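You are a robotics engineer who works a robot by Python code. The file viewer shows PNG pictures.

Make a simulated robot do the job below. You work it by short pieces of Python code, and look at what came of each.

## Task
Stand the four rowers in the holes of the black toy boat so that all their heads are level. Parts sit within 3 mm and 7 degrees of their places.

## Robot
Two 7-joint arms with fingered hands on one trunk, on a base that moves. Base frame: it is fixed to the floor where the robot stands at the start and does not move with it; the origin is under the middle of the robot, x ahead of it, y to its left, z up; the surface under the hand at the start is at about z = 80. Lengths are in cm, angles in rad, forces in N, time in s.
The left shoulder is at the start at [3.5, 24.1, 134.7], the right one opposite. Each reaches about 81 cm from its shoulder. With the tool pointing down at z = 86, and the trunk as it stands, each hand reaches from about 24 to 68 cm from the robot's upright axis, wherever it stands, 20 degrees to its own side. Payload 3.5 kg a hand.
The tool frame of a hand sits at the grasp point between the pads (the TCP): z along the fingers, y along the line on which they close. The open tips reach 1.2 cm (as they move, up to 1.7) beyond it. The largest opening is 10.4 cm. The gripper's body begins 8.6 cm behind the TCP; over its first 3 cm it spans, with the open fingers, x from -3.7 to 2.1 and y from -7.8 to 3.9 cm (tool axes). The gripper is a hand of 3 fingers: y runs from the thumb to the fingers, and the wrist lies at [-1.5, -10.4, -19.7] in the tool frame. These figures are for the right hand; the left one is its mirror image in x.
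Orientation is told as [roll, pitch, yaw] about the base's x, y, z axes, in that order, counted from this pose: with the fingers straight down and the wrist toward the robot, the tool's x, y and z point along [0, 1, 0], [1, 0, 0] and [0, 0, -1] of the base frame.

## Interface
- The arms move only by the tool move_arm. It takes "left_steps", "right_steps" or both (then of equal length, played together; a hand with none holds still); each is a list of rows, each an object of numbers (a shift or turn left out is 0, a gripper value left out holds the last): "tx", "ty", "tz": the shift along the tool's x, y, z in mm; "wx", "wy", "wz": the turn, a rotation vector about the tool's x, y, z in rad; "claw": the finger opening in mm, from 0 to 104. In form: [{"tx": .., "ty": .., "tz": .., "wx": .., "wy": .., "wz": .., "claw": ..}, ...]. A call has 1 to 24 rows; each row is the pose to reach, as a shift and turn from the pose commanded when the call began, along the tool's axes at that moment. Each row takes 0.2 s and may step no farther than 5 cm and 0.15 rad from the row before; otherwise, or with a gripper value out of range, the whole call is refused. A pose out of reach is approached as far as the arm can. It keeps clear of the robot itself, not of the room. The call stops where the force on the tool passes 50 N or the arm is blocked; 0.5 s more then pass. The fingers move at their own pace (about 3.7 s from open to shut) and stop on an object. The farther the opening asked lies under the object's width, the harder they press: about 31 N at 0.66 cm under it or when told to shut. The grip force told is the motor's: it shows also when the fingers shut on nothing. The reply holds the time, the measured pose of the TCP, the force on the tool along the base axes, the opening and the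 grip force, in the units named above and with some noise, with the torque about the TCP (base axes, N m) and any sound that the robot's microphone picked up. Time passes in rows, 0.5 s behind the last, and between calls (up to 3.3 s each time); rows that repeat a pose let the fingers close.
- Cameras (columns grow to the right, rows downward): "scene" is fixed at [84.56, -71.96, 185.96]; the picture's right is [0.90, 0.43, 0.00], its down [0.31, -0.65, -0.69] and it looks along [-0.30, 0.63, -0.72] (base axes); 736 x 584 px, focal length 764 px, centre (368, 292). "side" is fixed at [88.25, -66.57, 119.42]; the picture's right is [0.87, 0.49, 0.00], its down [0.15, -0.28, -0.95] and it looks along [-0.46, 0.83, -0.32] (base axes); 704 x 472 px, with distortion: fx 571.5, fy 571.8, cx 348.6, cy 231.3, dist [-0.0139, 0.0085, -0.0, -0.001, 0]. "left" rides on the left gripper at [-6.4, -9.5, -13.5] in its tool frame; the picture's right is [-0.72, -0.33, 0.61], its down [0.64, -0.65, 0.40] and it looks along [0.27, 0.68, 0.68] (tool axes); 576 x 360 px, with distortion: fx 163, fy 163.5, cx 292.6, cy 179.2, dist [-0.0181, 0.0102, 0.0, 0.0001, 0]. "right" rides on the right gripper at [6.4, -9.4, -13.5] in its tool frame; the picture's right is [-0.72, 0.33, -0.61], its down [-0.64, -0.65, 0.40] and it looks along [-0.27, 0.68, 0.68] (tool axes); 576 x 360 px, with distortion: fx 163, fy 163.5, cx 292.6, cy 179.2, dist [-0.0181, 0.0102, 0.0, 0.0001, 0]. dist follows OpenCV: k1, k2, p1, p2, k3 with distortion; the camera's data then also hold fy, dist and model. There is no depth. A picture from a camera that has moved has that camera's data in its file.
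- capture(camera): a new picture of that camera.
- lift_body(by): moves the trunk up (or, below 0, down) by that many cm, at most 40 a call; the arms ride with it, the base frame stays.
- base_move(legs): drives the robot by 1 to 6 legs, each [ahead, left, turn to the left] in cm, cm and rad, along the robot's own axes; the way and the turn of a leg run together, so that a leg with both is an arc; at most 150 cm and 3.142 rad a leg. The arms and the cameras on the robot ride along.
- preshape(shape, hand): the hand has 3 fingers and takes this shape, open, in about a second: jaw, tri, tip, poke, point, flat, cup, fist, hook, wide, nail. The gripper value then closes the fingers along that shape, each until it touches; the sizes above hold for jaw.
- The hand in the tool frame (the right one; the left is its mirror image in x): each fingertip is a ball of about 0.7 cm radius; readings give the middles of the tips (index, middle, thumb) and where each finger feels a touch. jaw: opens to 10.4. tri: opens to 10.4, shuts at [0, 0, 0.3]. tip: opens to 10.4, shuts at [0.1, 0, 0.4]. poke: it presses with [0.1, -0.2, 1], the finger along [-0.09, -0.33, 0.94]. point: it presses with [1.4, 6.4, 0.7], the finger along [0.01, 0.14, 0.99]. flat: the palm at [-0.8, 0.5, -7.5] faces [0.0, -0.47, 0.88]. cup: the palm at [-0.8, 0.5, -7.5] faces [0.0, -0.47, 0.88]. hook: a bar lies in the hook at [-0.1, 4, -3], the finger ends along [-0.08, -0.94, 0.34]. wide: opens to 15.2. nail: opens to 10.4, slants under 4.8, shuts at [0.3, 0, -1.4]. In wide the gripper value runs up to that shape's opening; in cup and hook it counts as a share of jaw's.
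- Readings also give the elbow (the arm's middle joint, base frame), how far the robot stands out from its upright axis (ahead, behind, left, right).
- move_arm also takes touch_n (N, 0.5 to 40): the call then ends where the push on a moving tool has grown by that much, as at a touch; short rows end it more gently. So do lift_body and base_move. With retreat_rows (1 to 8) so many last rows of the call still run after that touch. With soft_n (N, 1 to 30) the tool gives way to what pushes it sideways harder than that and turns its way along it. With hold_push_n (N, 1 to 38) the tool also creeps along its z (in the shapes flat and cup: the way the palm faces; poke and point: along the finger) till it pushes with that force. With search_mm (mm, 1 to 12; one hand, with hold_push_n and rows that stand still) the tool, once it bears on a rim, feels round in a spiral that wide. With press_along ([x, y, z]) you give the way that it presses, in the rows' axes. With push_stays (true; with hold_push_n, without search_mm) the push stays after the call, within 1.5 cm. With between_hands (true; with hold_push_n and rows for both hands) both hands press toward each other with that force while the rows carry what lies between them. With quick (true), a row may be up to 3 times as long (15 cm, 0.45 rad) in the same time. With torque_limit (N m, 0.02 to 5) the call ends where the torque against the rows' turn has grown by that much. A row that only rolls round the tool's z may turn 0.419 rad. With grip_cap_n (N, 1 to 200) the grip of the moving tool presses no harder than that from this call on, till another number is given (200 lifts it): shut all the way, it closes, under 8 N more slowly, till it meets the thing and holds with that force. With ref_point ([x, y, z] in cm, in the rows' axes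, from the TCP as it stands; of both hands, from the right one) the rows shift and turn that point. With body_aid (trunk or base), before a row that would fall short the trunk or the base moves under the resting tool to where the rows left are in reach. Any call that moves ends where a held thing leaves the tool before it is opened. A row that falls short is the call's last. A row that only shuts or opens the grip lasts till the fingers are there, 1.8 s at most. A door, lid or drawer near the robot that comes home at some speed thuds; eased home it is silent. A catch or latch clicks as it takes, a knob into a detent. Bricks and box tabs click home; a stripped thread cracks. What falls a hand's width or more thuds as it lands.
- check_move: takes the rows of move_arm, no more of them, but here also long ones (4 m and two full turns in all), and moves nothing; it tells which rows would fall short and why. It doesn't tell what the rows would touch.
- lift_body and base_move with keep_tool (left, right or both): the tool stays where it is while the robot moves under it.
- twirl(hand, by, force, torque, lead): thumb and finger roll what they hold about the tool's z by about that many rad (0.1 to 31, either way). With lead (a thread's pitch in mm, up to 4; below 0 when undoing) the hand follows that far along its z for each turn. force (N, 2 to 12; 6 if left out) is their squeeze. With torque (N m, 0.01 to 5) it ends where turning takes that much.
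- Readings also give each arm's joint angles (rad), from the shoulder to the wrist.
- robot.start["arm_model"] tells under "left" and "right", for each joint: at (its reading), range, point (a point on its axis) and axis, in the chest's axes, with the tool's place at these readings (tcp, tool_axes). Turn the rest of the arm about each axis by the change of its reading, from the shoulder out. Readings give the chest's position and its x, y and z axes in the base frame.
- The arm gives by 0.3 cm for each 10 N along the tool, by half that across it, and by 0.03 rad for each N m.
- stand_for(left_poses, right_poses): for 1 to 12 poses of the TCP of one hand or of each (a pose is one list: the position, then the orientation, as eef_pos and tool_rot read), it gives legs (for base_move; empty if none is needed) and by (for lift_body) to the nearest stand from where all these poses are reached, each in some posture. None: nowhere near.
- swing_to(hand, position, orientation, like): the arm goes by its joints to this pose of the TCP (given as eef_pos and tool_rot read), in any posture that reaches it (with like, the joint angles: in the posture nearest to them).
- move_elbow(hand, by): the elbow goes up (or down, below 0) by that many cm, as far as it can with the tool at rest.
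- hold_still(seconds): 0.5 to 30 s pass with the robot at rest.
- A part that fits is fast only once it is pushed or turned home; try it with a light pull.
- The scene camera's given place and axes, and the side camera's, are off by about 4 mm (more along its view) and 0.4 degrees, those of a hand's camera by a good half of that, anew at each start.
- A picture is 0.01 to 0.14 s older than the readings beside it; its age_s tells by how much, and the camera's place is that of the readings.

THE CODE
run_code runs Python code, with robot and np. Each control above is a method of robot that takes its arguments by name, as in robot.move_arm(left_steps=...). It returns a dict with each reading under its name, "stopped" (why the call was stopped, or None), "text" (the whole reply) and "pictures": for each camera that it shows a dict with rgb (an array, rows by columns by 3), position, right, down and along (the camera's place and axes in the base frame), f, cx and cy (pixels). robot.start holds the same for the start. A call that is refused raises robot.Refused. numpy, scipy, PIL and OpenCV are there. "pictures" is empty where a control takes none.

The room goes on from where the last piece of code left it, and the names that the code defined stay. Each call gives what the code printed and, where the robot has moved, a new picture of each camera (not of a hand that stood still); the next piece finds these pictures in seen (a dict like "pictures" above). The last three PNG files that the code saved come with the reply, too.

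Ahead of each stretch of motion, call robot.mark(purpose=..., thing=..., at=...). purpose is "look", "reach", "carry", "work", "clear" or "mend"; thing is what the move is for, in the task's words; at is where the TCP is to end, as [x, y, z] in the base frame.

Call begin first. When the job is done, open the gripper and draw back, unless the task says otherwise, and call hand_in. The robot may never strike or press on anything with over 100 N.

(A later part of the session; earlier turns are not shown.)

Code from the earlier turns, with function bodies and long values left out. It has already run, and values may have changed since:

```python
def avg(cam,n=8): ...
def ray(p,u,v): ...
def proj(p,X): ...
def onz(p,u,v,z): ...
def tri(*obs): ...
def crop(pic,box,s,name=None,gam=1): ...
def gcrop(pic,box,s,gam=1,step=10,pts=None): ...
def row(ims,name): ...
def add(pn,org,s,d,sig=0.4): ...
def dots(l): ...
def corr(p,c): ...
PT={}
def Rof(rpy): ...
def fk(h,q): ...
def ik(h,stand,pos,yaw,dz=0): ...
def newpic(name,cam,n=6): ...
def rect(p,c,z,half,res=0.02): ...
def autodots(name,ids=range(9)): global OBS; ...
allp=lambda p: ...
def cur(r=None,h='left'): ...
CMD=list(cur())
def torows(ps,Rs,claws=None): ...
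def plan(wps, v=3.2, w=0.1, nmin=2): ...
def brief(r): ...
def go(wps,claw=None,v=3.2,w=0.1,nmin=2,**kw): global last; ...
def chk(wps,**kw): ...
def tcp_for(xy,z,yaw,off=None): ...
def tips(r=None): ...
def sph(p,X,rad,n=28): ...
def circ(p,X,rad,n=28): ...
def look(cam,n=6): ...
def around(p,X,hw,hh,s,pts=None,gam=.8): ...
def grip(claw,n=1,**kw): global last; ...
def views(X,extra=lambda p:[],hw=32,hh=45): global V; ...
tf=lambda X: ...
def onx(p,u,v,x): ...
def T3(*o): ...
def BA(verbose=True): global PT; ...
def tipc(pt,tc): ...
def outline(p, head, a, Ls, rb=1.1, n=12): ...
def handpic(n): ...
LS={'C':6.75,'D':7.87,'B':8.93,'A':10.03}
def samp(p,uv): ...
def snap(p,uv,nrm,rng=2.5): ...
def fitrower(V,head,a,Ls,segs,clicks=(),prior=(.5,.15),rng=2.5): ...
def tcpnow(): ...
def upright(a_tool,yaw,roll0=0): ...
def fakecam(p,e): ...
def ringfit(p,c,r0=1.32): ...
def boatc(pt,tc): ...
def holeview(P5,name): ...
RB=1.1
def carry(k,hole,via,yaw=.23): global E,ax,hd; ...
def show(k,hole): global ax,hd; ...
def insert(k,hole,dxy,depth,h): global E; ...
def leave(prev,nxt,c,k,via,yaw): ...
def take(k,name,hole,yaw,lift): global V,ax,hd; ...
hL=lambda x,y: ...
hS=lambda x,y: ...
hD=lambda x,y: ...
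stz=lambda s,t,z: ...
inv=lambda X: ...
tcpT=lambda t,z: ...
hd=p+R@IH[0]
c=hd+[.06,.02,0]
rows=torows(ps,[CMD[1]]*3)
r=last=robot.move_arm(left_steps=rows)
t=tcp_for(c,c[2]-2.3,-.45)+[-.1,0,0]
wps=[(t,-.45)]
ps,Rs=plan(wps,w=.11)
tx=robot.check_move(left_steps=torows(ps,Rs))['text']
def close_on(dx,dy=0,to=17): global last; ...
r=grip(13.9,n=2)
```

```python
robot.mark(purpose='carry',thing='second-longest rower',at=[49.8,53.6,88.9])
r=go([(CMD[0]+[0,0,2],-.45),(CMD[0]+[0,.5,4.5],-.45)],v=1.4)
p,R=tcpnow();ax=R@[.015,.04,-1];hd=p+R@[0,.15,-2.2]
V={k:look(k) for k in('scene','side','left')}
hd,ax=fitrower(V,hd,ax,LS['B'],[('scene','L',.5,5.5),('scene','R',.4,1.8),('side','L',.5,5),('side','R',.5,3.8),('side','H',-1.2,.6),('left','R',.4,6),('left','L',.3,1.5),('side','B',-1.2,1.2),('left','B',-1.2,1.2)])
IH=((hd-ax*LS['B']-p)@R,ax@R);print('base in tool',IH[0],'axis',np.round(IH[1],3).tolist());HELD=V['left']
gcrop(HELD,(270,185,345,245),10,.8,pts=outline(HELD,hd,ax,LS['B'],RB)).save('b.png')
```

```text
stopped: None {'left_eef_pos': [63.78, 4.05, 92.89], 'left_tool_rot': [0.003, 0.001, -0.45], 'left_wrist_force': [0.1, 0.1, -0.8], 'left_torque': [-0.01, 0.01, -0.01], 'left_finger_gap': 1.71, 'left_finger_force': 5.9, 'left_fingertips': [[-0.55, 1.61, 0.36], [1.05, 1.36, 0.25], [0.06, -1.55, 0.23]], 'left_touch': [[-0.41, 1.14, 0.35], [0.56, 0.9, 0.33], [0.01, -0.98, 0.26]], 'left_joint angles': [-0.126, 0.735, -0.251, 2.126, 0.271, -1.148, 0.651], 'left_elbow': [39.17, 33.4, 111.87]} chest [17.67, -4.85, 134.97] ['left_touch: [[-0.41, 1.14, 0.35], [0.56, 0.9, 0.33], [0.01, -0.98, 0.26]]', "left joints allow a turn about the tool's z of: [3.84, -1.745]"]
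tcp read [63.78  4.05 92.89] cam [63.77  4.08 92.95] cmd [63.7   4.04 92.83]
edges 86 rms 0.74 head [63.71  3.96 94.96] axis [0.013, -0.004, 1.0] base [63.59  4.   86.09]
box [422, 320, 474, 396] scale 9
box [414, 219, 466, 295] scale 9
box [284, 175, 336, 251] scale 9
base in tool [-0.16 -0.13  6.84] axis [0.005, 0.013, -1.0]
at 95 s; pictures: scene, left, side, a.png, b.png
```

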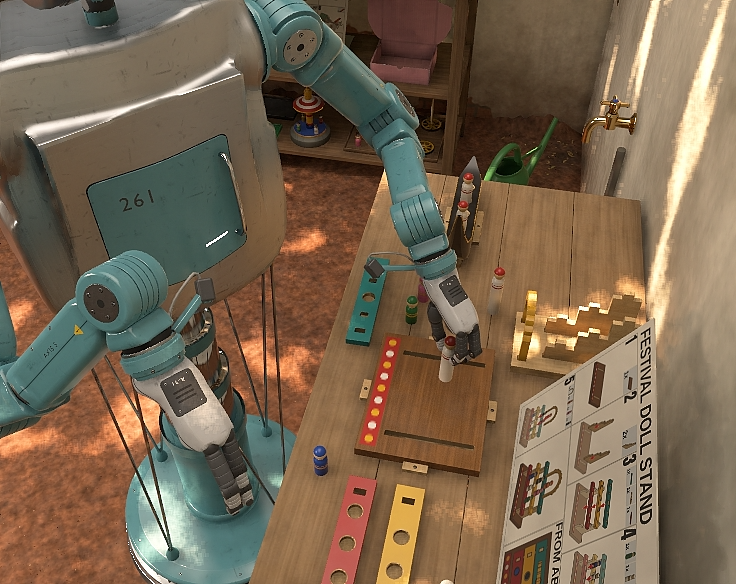

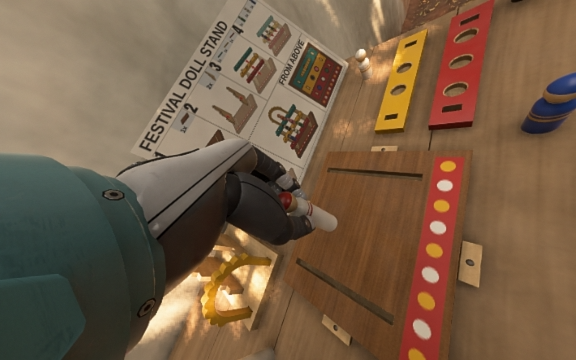

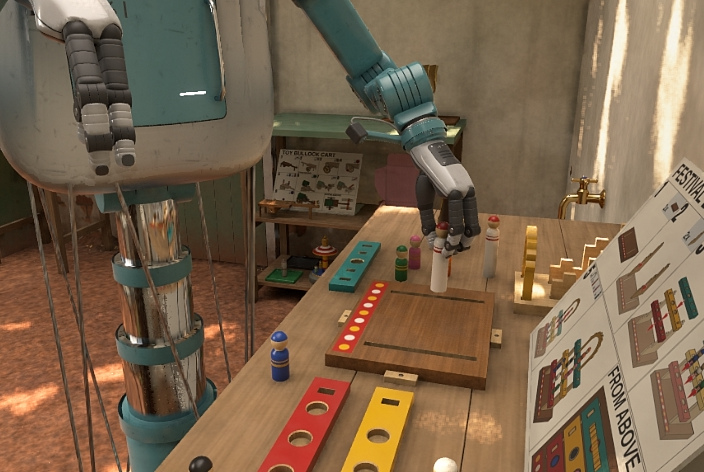

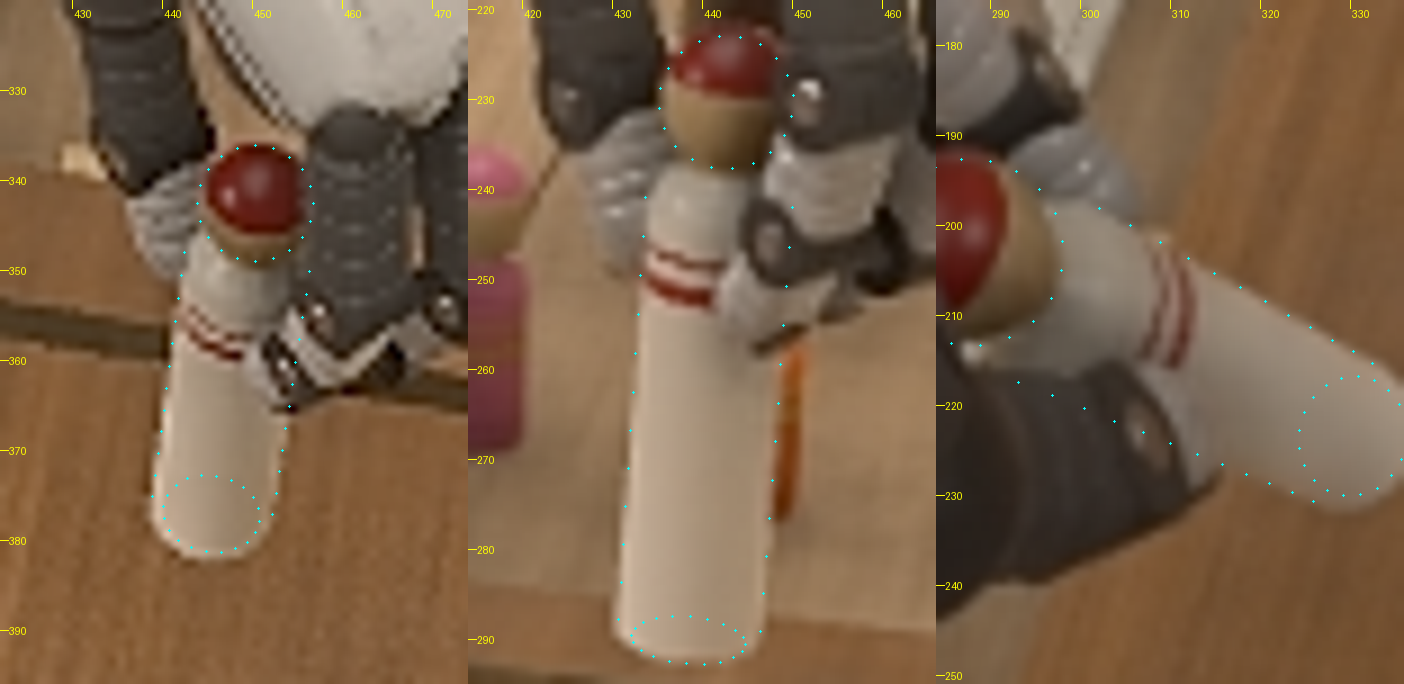

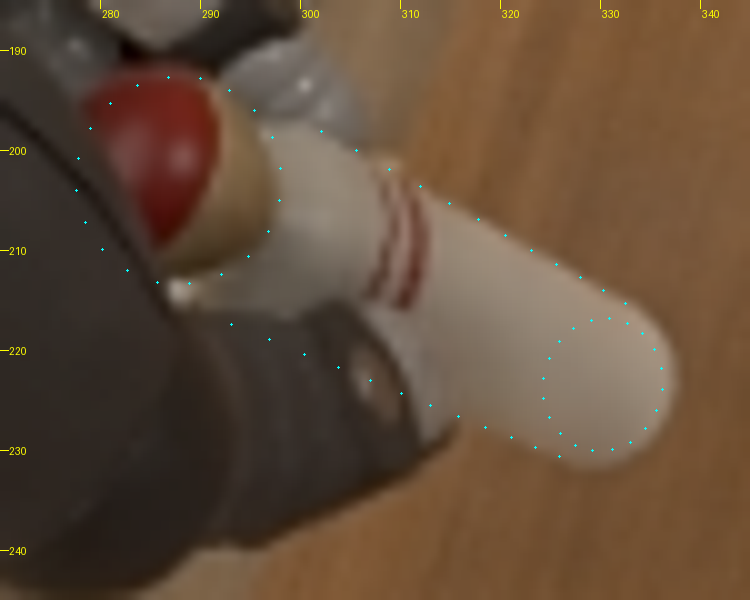

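```python
IH=(np.array([-.16,-.13,6.78]),np.array([.012,.028,-1.]))
carry('B','H4',lambda tgt,E:[([63.5,13,99.5],-.2),([62,30,101.5],.1),([58.5,46,100],.23),([53.5,53.6,97.5],E),(tgt+[.5,0,2.0],E)])
```

```text
[ 0.01 -0.03  0.23] [49.69 53.66 93.31]
every row is in reach
left fingertips at the last pose, as now bent (base frame): [[51.4, 53.5, 93.0], [50.7, 55.1, 93.1], [48.1, 53.3, 93.0]]
stopped: None {'left_eef_pos': [49.71, 53.73, 93.37], 'left_tool_rot': [0.013, -0.026, 0.231], 'left_wrist_force': [0.3, 0.6, -0.7], 'left_torque': [0.01, -0.01, 0.0], 'left_finger_gap': 1.56, 'left_finger_force': 7.2, 'left_fingertips': [[-0.55, 1.61, 0.36], [1.14, 1.16, 0.35], [0.06, -1.55, 0.23]], 'left_touch': [[-0.56, 1.14, 0.41], [0.67, 0.83, 0.28], [0.06, -1.03, 0.33]], 'left_joint angles': [-0.848, 0.272, 1.23, 1.634, 1.192, -0.888, -0.482], 'left_elbow': [17.08, 34.95, 116.48]} chest [17.67, -4.85, 134.96] ['left_touch: [[-0.56, 1.14, 0.41], [0.67, 0.83, 0.28], [0.06, -1.03, 0.33]]', "left joints allow a turn about the tool's z of: [2.618, -4.189]"]
tcp read [49.71 53.73 93.37] cam [49.74 53.7  93.42] cmd [49.69 53.66 93.31]
base [49.79 53.65 86.62] hole [49.77 53.59 85.53]
box [425, 121, 515, 221] scale 9
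box [414, 132, 504, 232] scale 9
box [274, 167, 364, 267] scale 9
at 100 s; pictures: scene, left, side, a.png, b.png
```

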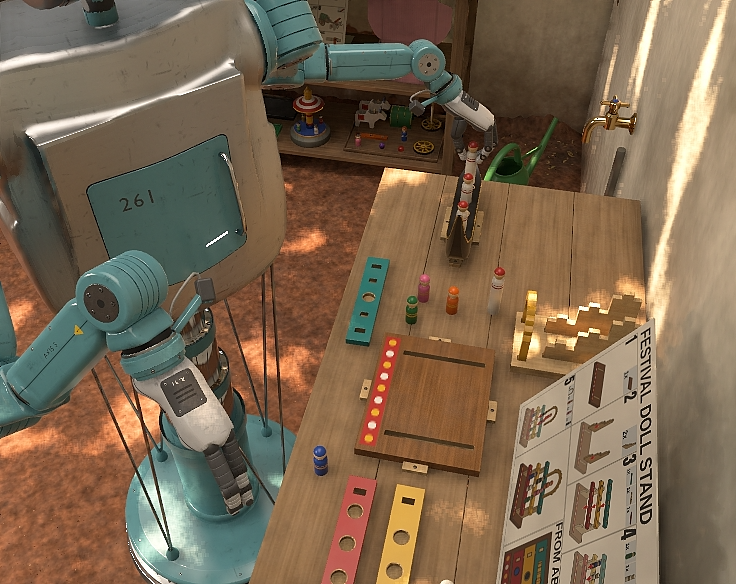

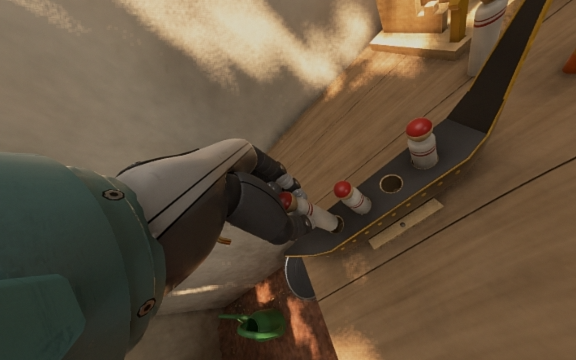

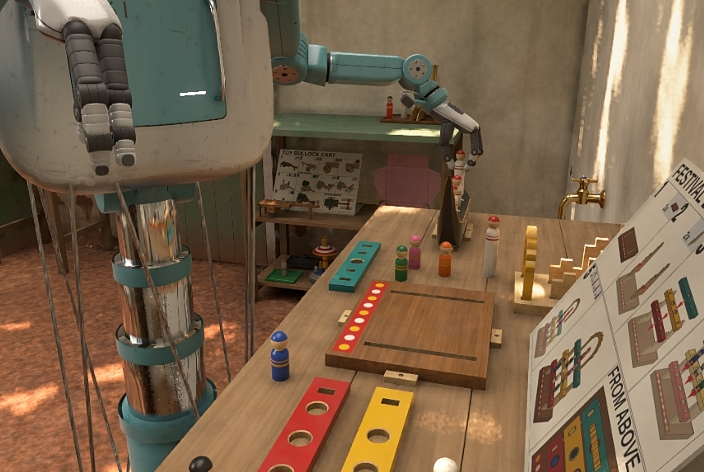

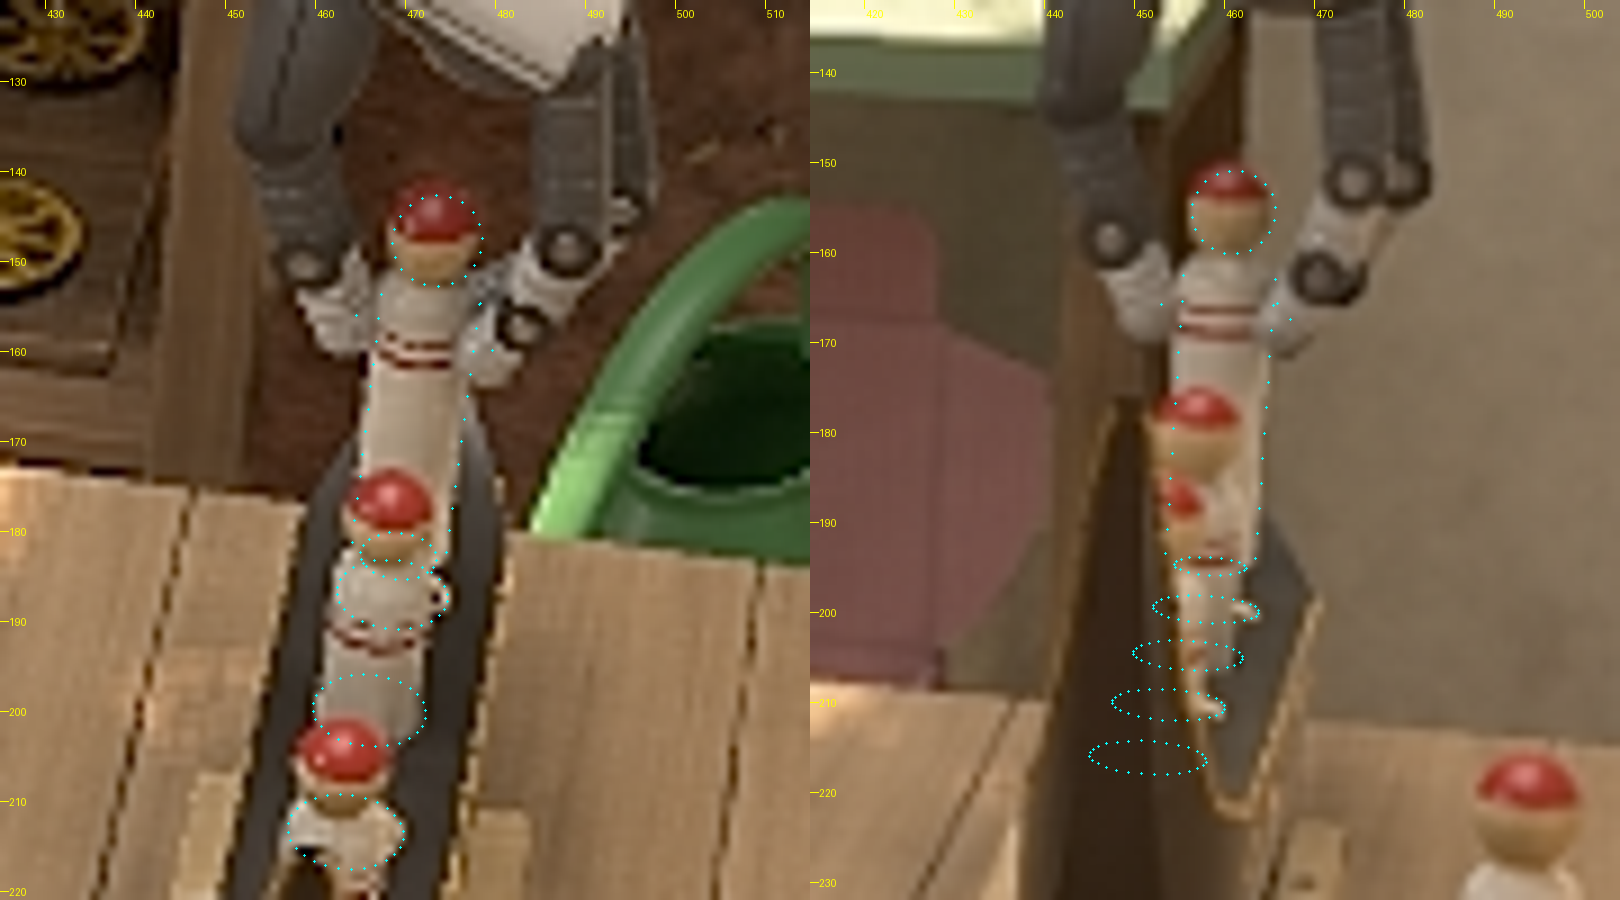

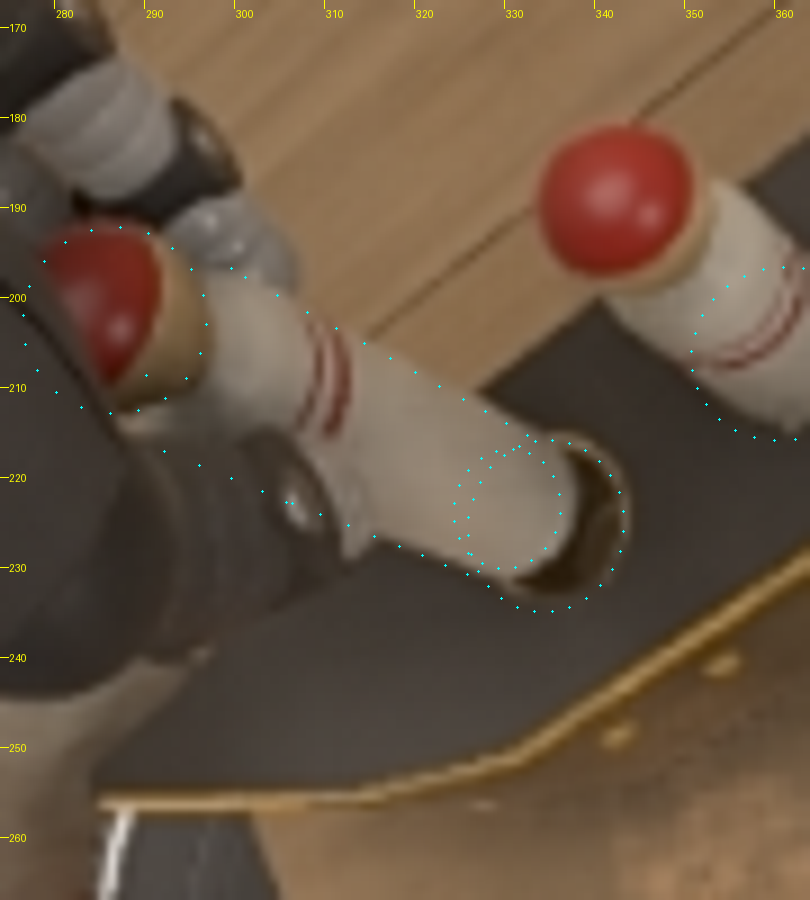

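```python
insert('B','H4',(-.03,-.04),3.45,1.1)
```

```text
stopped: stopped in row 12 (left hand): the force on the tool changed by as much as was asked; the commanded pose now lies on the row's line, as far along as the tool got {'left_eef_pos': [49.58, 53.59, 88.77], 'left_tool_rot': [0.015, -0.025, 0.23], 'left_wrist_force': [0.2, 0.6, 0.6], 'left_torque': [-0.01, 0.03, -0.01], 'left_finger_gap': 1.56, 'left_finger_force': 6.7, 'left_fingertips': [[-0.55, 1.61, 0.36], [1.14, 1.16, 0.35], [0.06, -1.55, 0.23]], 'left_touch': [[-0.51, 1.12, 0.37], [0.7, 0.82, 0.3], [-0.08, -0.98, 0.41]], 'left_joint angles': [-0.775, 0.272, 1.166, 1.503, 1.196, -0.806, -0.588], 'left_elbow': [18.39, 34.09, 114.73]} chest [17.67, -4.87, 134.96] ['left_touch: [[-0.51, 1.12, 0.37], [0.7, 0.82, 0.3], [-0.08, -0.98, 0.41]]', "left joints allow a turn about the tool's z of: [1.571, -3.665]", "stopped in row 12 (left hand): the force on the tool changed by as much as was asked; the commanded pose now lies on the row's line, as far along as the tool got"]
tcp read [49.58 53.59 88.77] cam [49.66 53.64 88.82] cmd [49.66 53.62 88.77]
base [49.67 53.57 82.01] hole [49.77 53.59 85.53]
box [425, 121, 515, 221] scale 9
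box [414, 132, 504, 232] scale 9
box [250, 156, 340, 256] scale 9
at 103 s; pictures: scene, left, side, a.png, b.png
```

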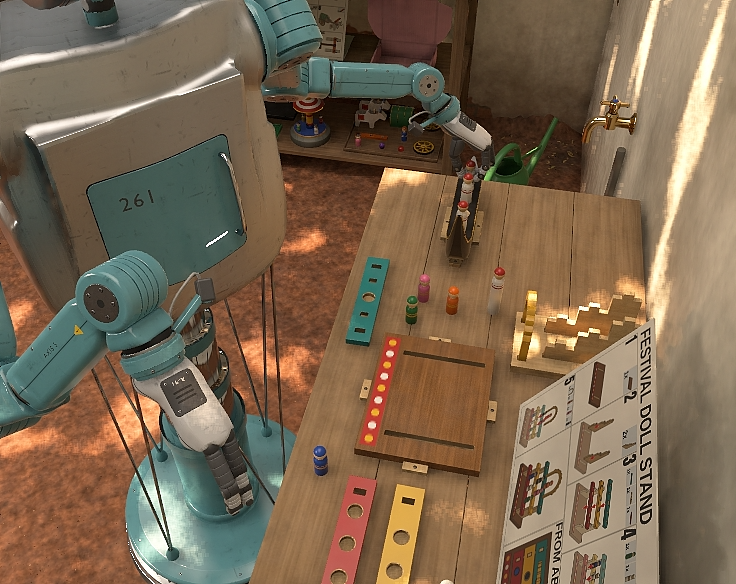

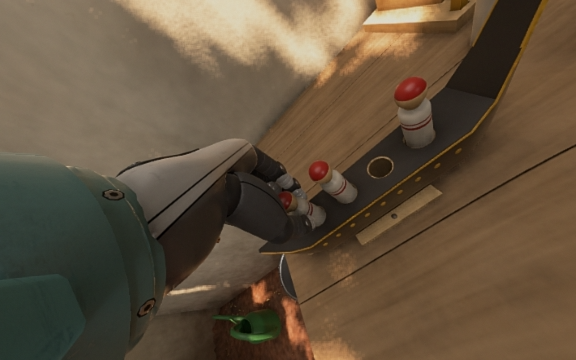

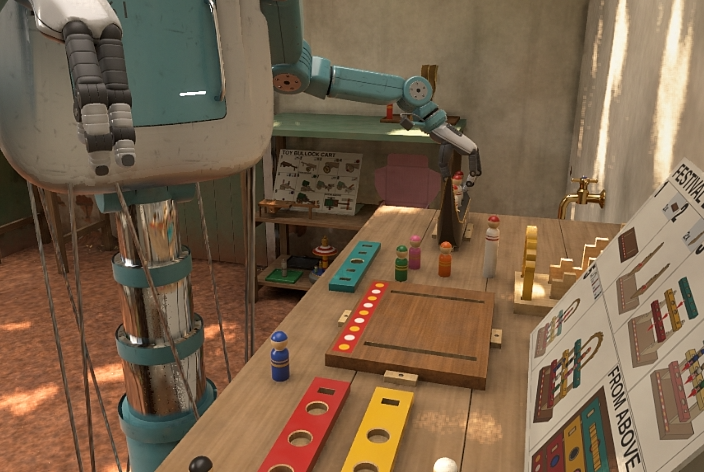

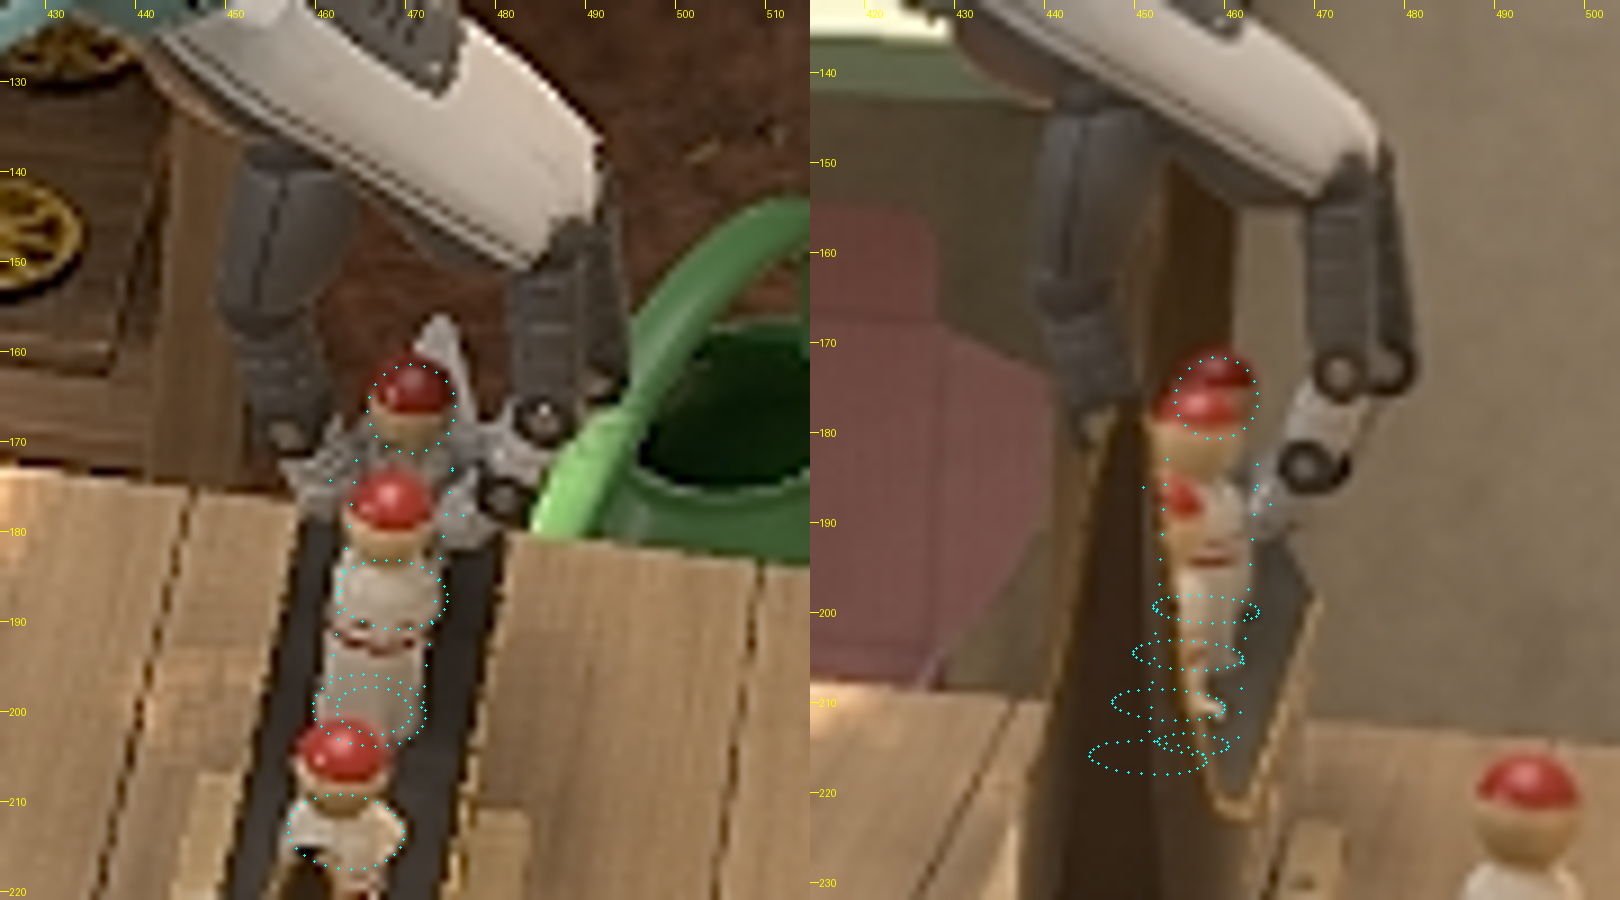

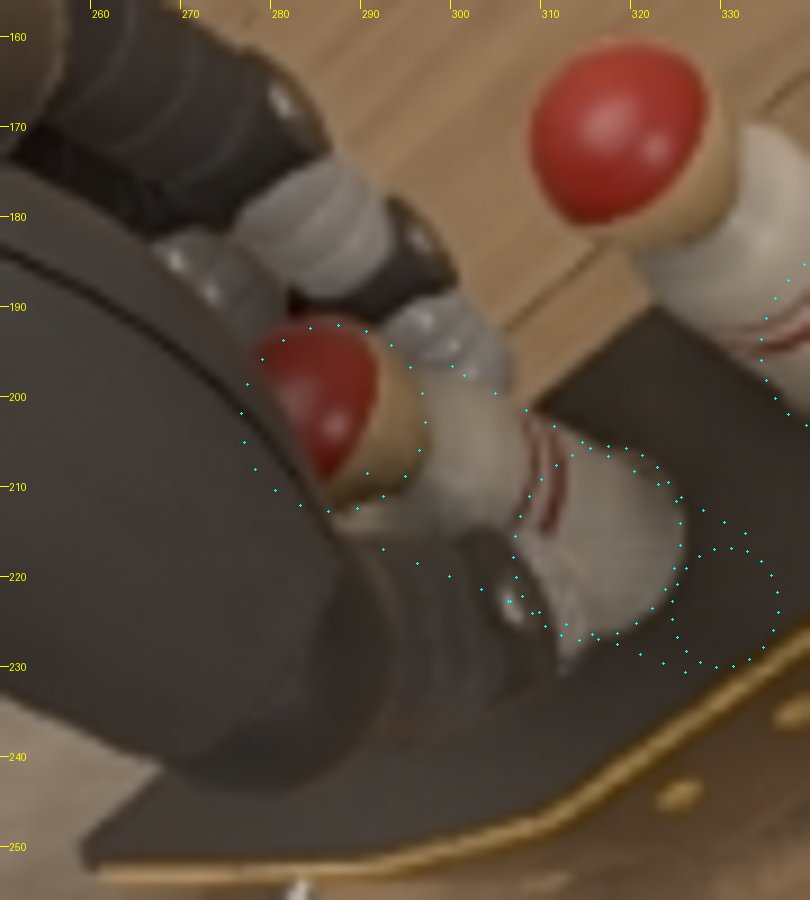

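```python
c=PT['hA'];LS['A']=9.99;OFF=np.array([-.08,.03,0])
leave('second-longest rower','longest rower',c,'A',[([54,52,97.5],.23),([61,41,98],.27),([64.3,29.5,96.3],.3)],.3)
```

```text
stopped: None {'left_eef_pos': [49.58, 53.75, 88.85], 'left_tool_rot': [0.015, -0.025, 0.23], 'left_wrist_force': [0.1, 0.6, 0.6], 'left_mean force': [-0.08, -0.01, 0.55], 'left_torque': [0.03, -0.01, -0.03], 'left_finger_gap': 3.81, 'left_finger_force': 0.0, 'left_fingertips': [[-0.57, 2.69, 0.34], [1.14, 2.68, 0.28], [0.0, -2.8, 0.26]], 'left_joint angles': [-0.777, 0.272, 1.168, 1.501, 1.199, -0.808, -0.592], 'left_elbow': [18.39, 34.09, 114.73]} chest [17.68, -4.85, 134.96] ['left_mean force: [-0.08, -0.01, 0.55]', 'right_mean force: [-0.3, 0.1, -0.1]', "left joints allow a turn about the tool's z of: [1.571, -3.665]"]
every row is in reach
left fingertips at the last pose, as now bent (base frame): [[67.5, 27.5, 87.3], [67.0, 29.1, 87.4], [62.1, 26.4, 87.4]]
stopped: None {'left_eef_pos': [64.75, 27.12, 87.72], 'left_tool_rot': [0.005, -0.003, 0.301], 'left_wrist_force': [0.1, -0.4, -0.4], 'left_torque': [0.01, -0.01, 0.02], 'left_finger_gap': 3.83, 'left_finger_force': 0.0, 'left_fingertips': [[-0.57, 2.69, 0.34], [1.14, 2.68, 0.28], [0.0, -2.8, 0.26]], 'left_joint angles': [-0.4, 0.262, 0.517, 1.943, 0.126, -1.07, 0.508], 'left_elbow': [26.52, 28.08, 107.73]} chest [17.68, -4.85, 134.96] ["left joints allow a turn about the tool's z of: [3.84, -3.665]"]
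tcp read [64.75 27.12 87.72] cam [64.64 27.13 87.74] cmd [64.73 27.17 87.69]
rower in tool [-0.03  0.08 -2.2 ]
box [458, 226, 538, 336] scale 9
box [452, 178, 532, 288] scale 9
box [257, 152, 337, 262] scale 9
at 109 s; pictures: scene, left, side, a.png, b.png
```

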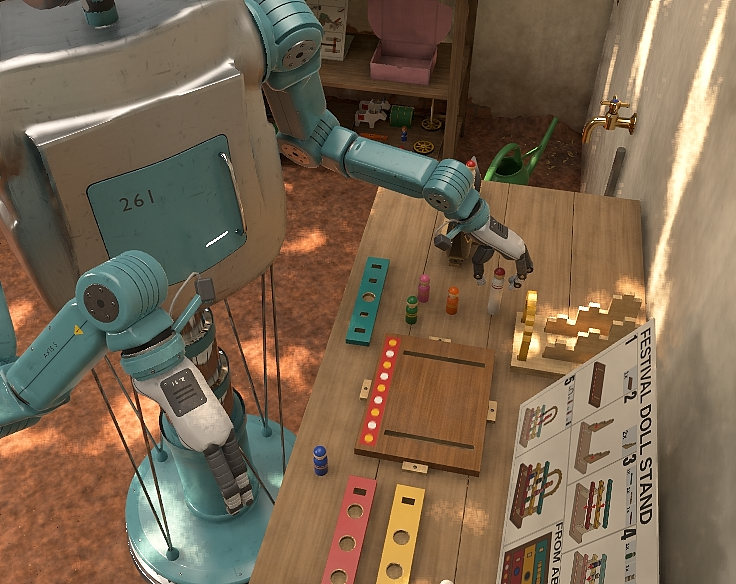

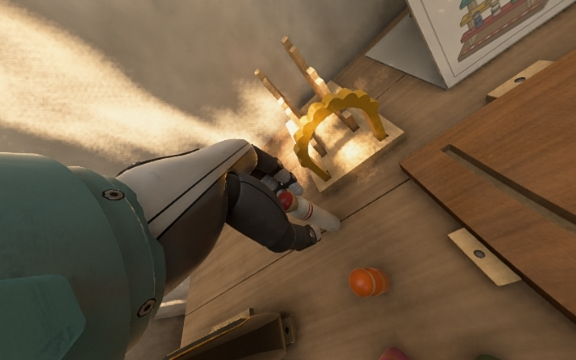

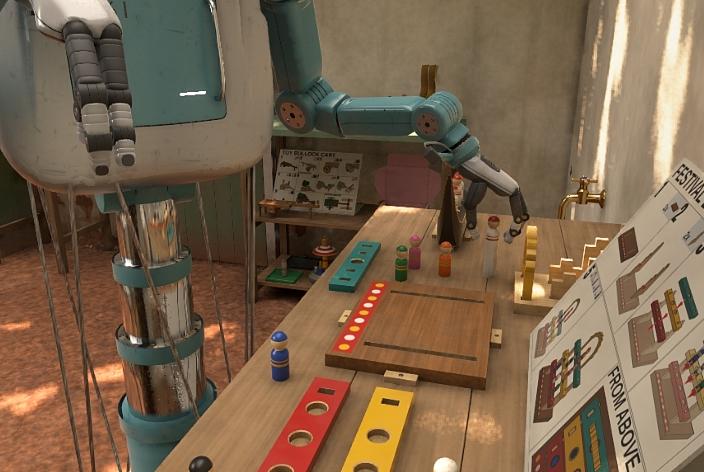

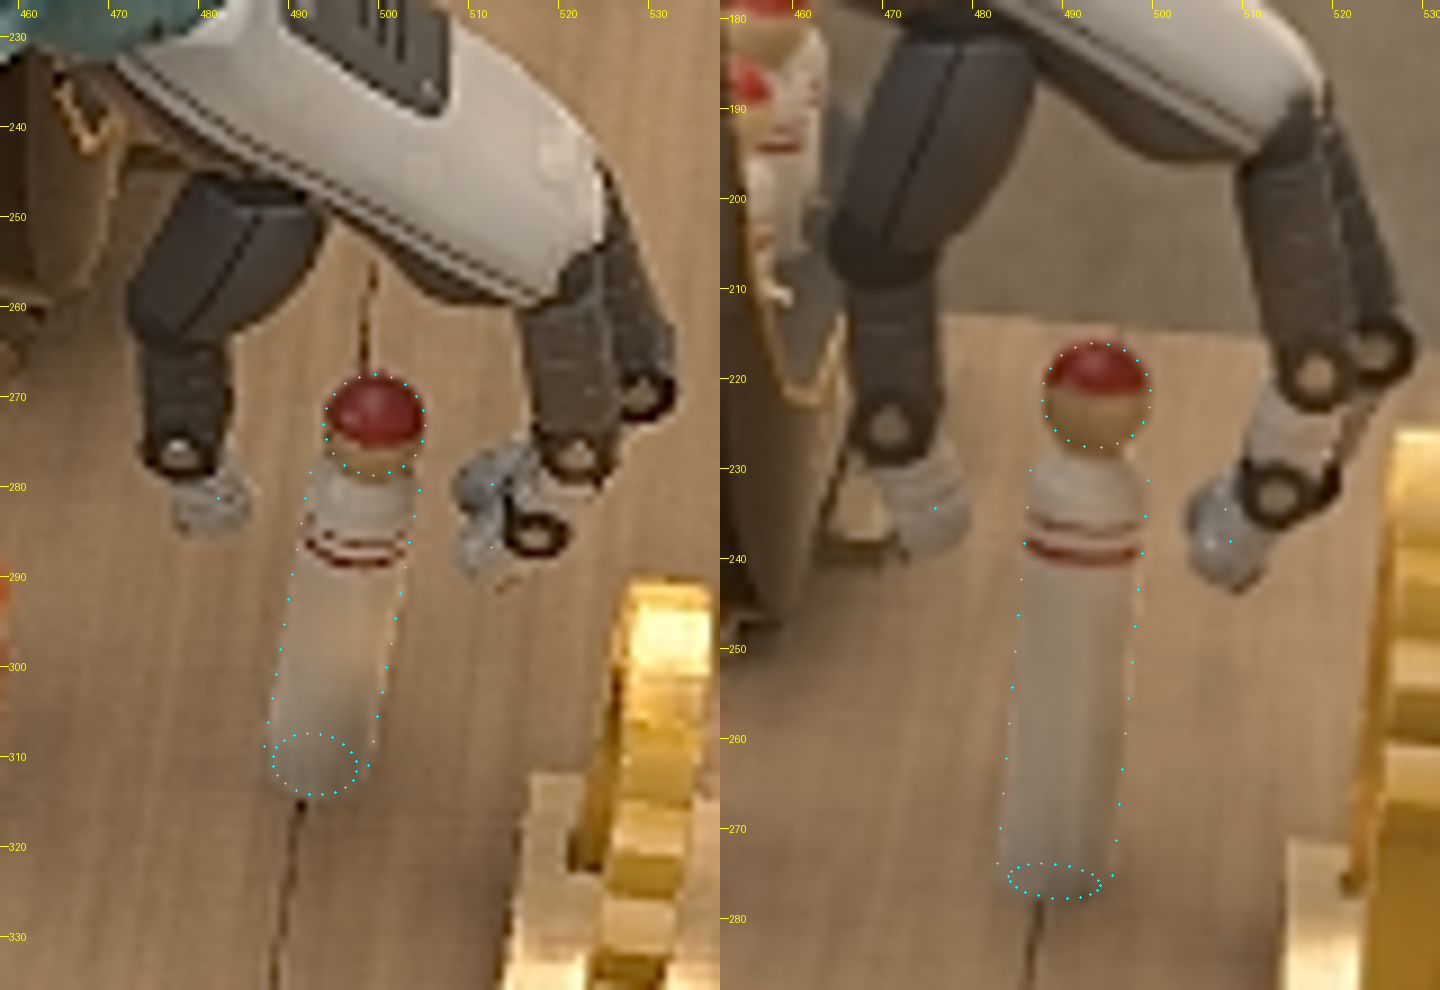

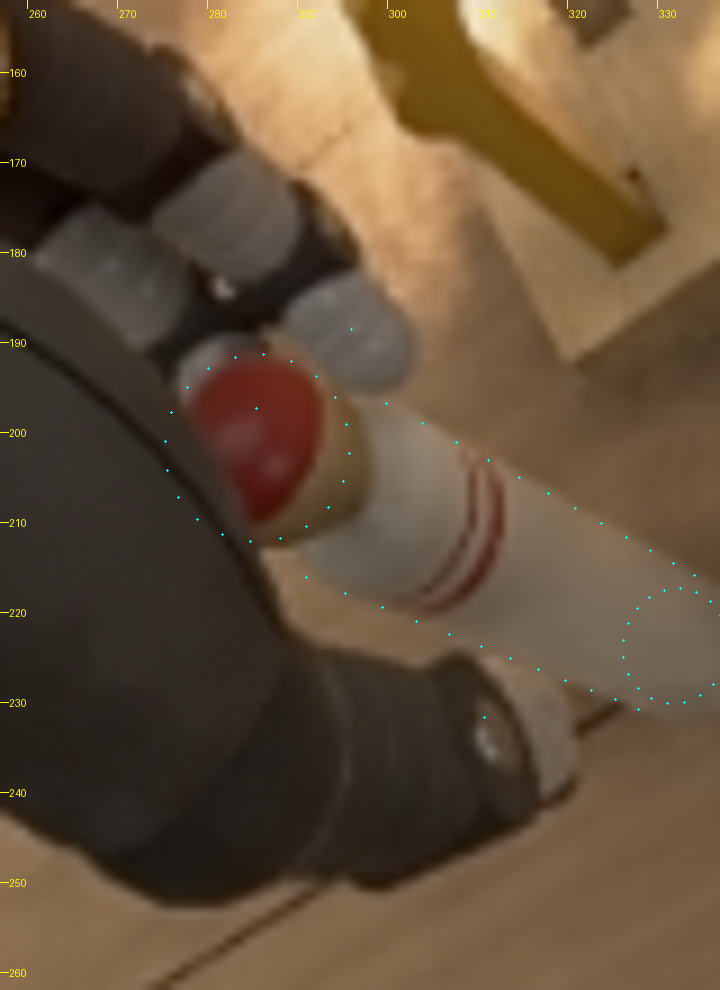

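```python
r=grip(17,n=2,grip_cap_n=7)
tc=r.get('left_touch',[None]*3)
if not r['stopped'] and tc[0] is not None and tc[2] is not None and r['left_fingertips'][0][1]>1.4:
    r=grip(13.9,n=2)
views(c+[0,0,-3],lambda p:[outline(p,c,[0,0,1],LS['A'],RB)],hw=42,hh=50)
```

```text
stopped: None {'left_eef_pos': [64.74, 27.13, 87.73], 'left_tool_rot': [0.004, -0.003, 0.301], 'left_wrist_force': [-0.3, -0.3, -0.1], 'left_mean force': [0.15, 0.18, -0.28], 'left_torque': [0.0, -0.03, -0.02], 'left_finger_gap': 1.63, 'left_finger_force': 2.2, 'left_fingertips': [[-0.66, 1.34, 0.36], [1.08, 1.31, 0.23], [0.04, -1.82, 0.29]], 'left_touch': [[-0.32, 0.91, 0.4], None, [0.02, -1.28, 0.25]], 'left_joint angles': [-0.401, 0.262, 0.517, 1.944, 0.127, -1.07, 0.508], 'left_elbow': [26.52, 28.08, 107.73]} chest [17.68, -4.85, 134.96] ['left_mean force: [0.15, 0.18, -0.28]', 'left_touch: [[-0.32, 0.91, 0.4], -, [0.02, -1.28, 0.25]]', 'right_mean force: [0.05, -0.07, 0.19]', "left joints allow a turn about the tool's z of: [3.84, -3.665]"]
box [455, 234, 539, 334] scale 9
box [450, 188, 534, 288] scale 9
box [261, 159, 345, 259] scale 9
at 110 s; pictures: scene, left, side, a.png, b.png
```

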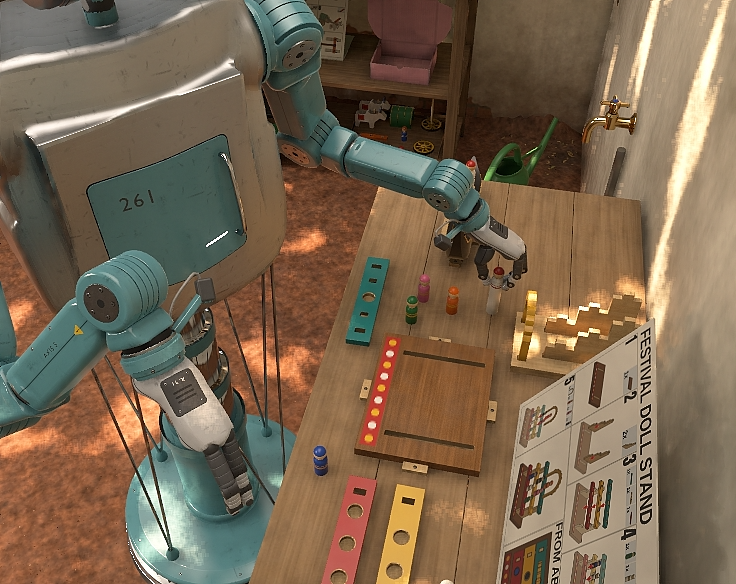

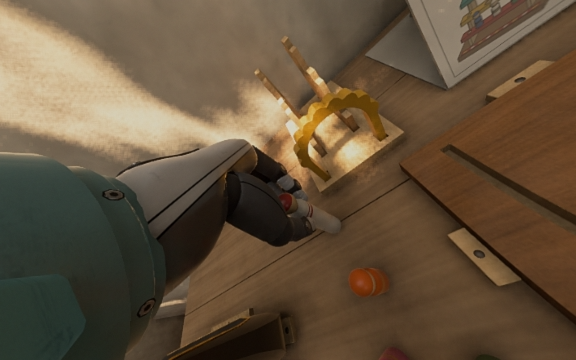

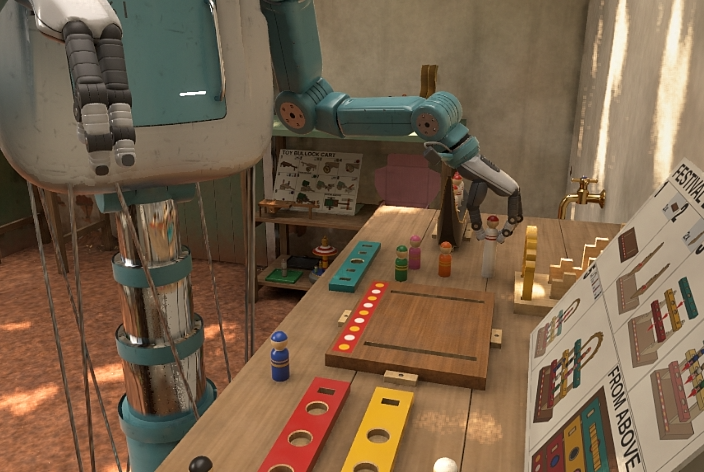

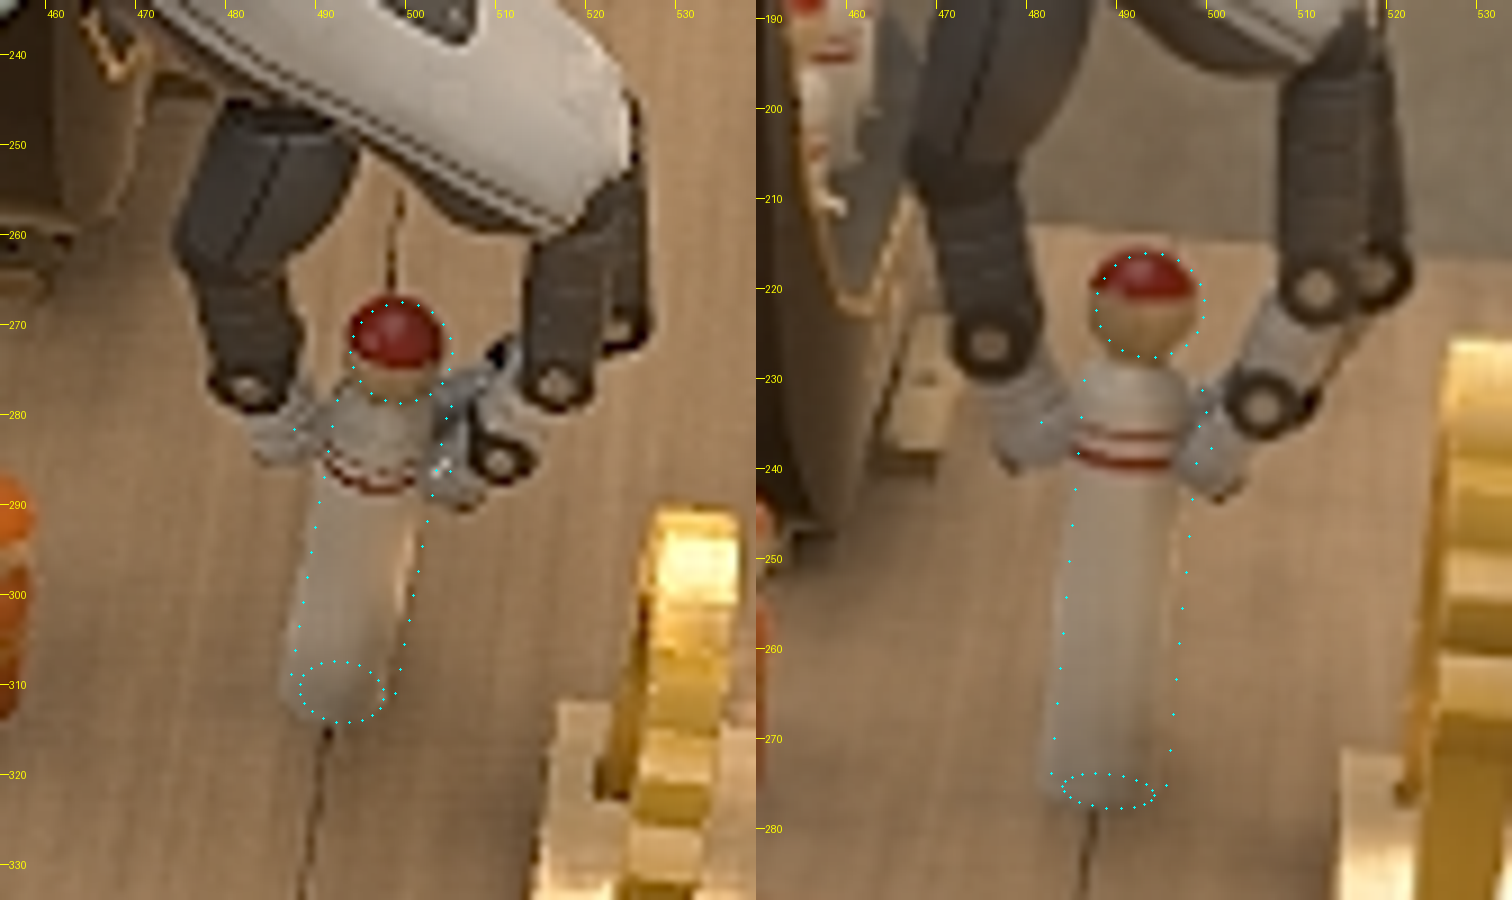

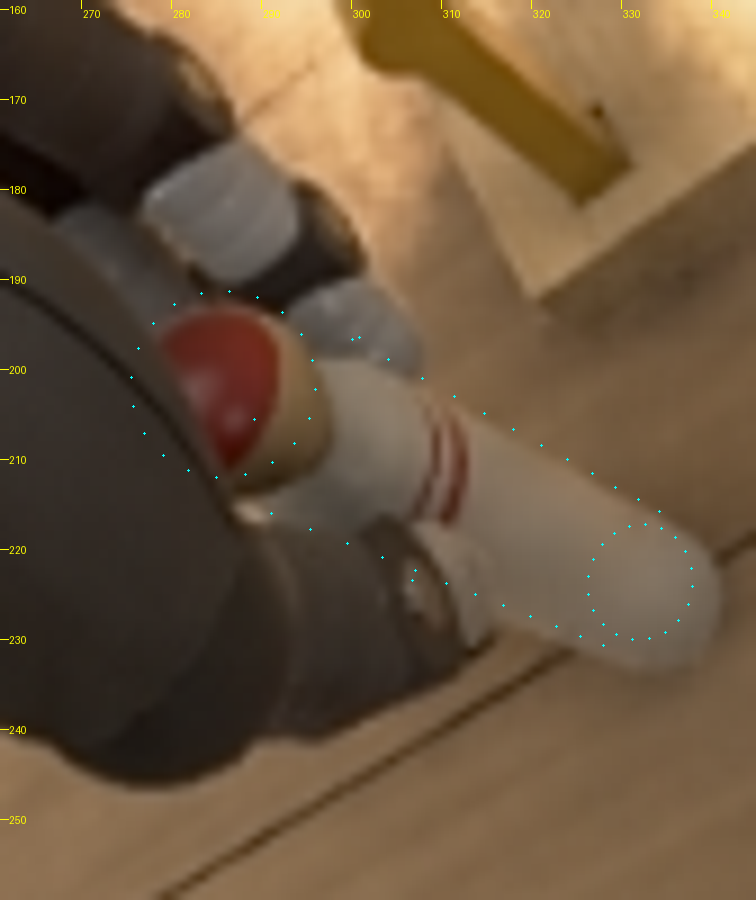

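```python
r=grip(13.9,n=2)
views(c+[0,0,-3],lambda p:[outline(p,c,[0,0,1],LS['A'],RB)],hw=42,hh=50)
```

```text
stopped: None {'left_eef_pos': [64.74, 27.13, 87.75], 'left_tool_rot': [0.004, -0.003, 0.301], 'left_wrist_force': [-0.5, 0.4, 1.0], 'left_mean force': [0.14, 0.02, -0.09], 'left_torque': [-0.01, 0.03, 0.01], 'left_finger_gap': 1.41, 'left_finger_force': 4.3, 'left_fingertips': [[-0.58, 1.35, 0.46], [1.11, 1.16, 0.23], [0.04, -1.82, 0.29]], 'left_touch': [[-0.4, 0.92, 0.35], [0.71, 0.73, 0.26], [0.03, -1.21, 0.32]], 'left_joint angles': [-0.401, 0.262, 0.518, 1.944, 0.127, -1.07, 0.508], 'left_elbow': [26.52, 28.08, 107.73]} chest [17.67, -4.85, 134.96] ['left_mean force: [0.14, 0.02, -0.09]', 'left_touch: [[-0.4, 0.92, 0.35], [0.71, 0.73, 0.26], [0.03, -1.21, 0.32]]', 'right_mean force: [0.44, 0.0, 0.05]', "left joints allow a turn about the tool's z of: [3.84, -3.665]"]
box [455, 234, 539, 334] scale 9
box [450, 188, 534, 288] scale 9
box [261, 159, 345, 259] scale 9
at 111 s; pictures: scene, side, a.png, b.png
```

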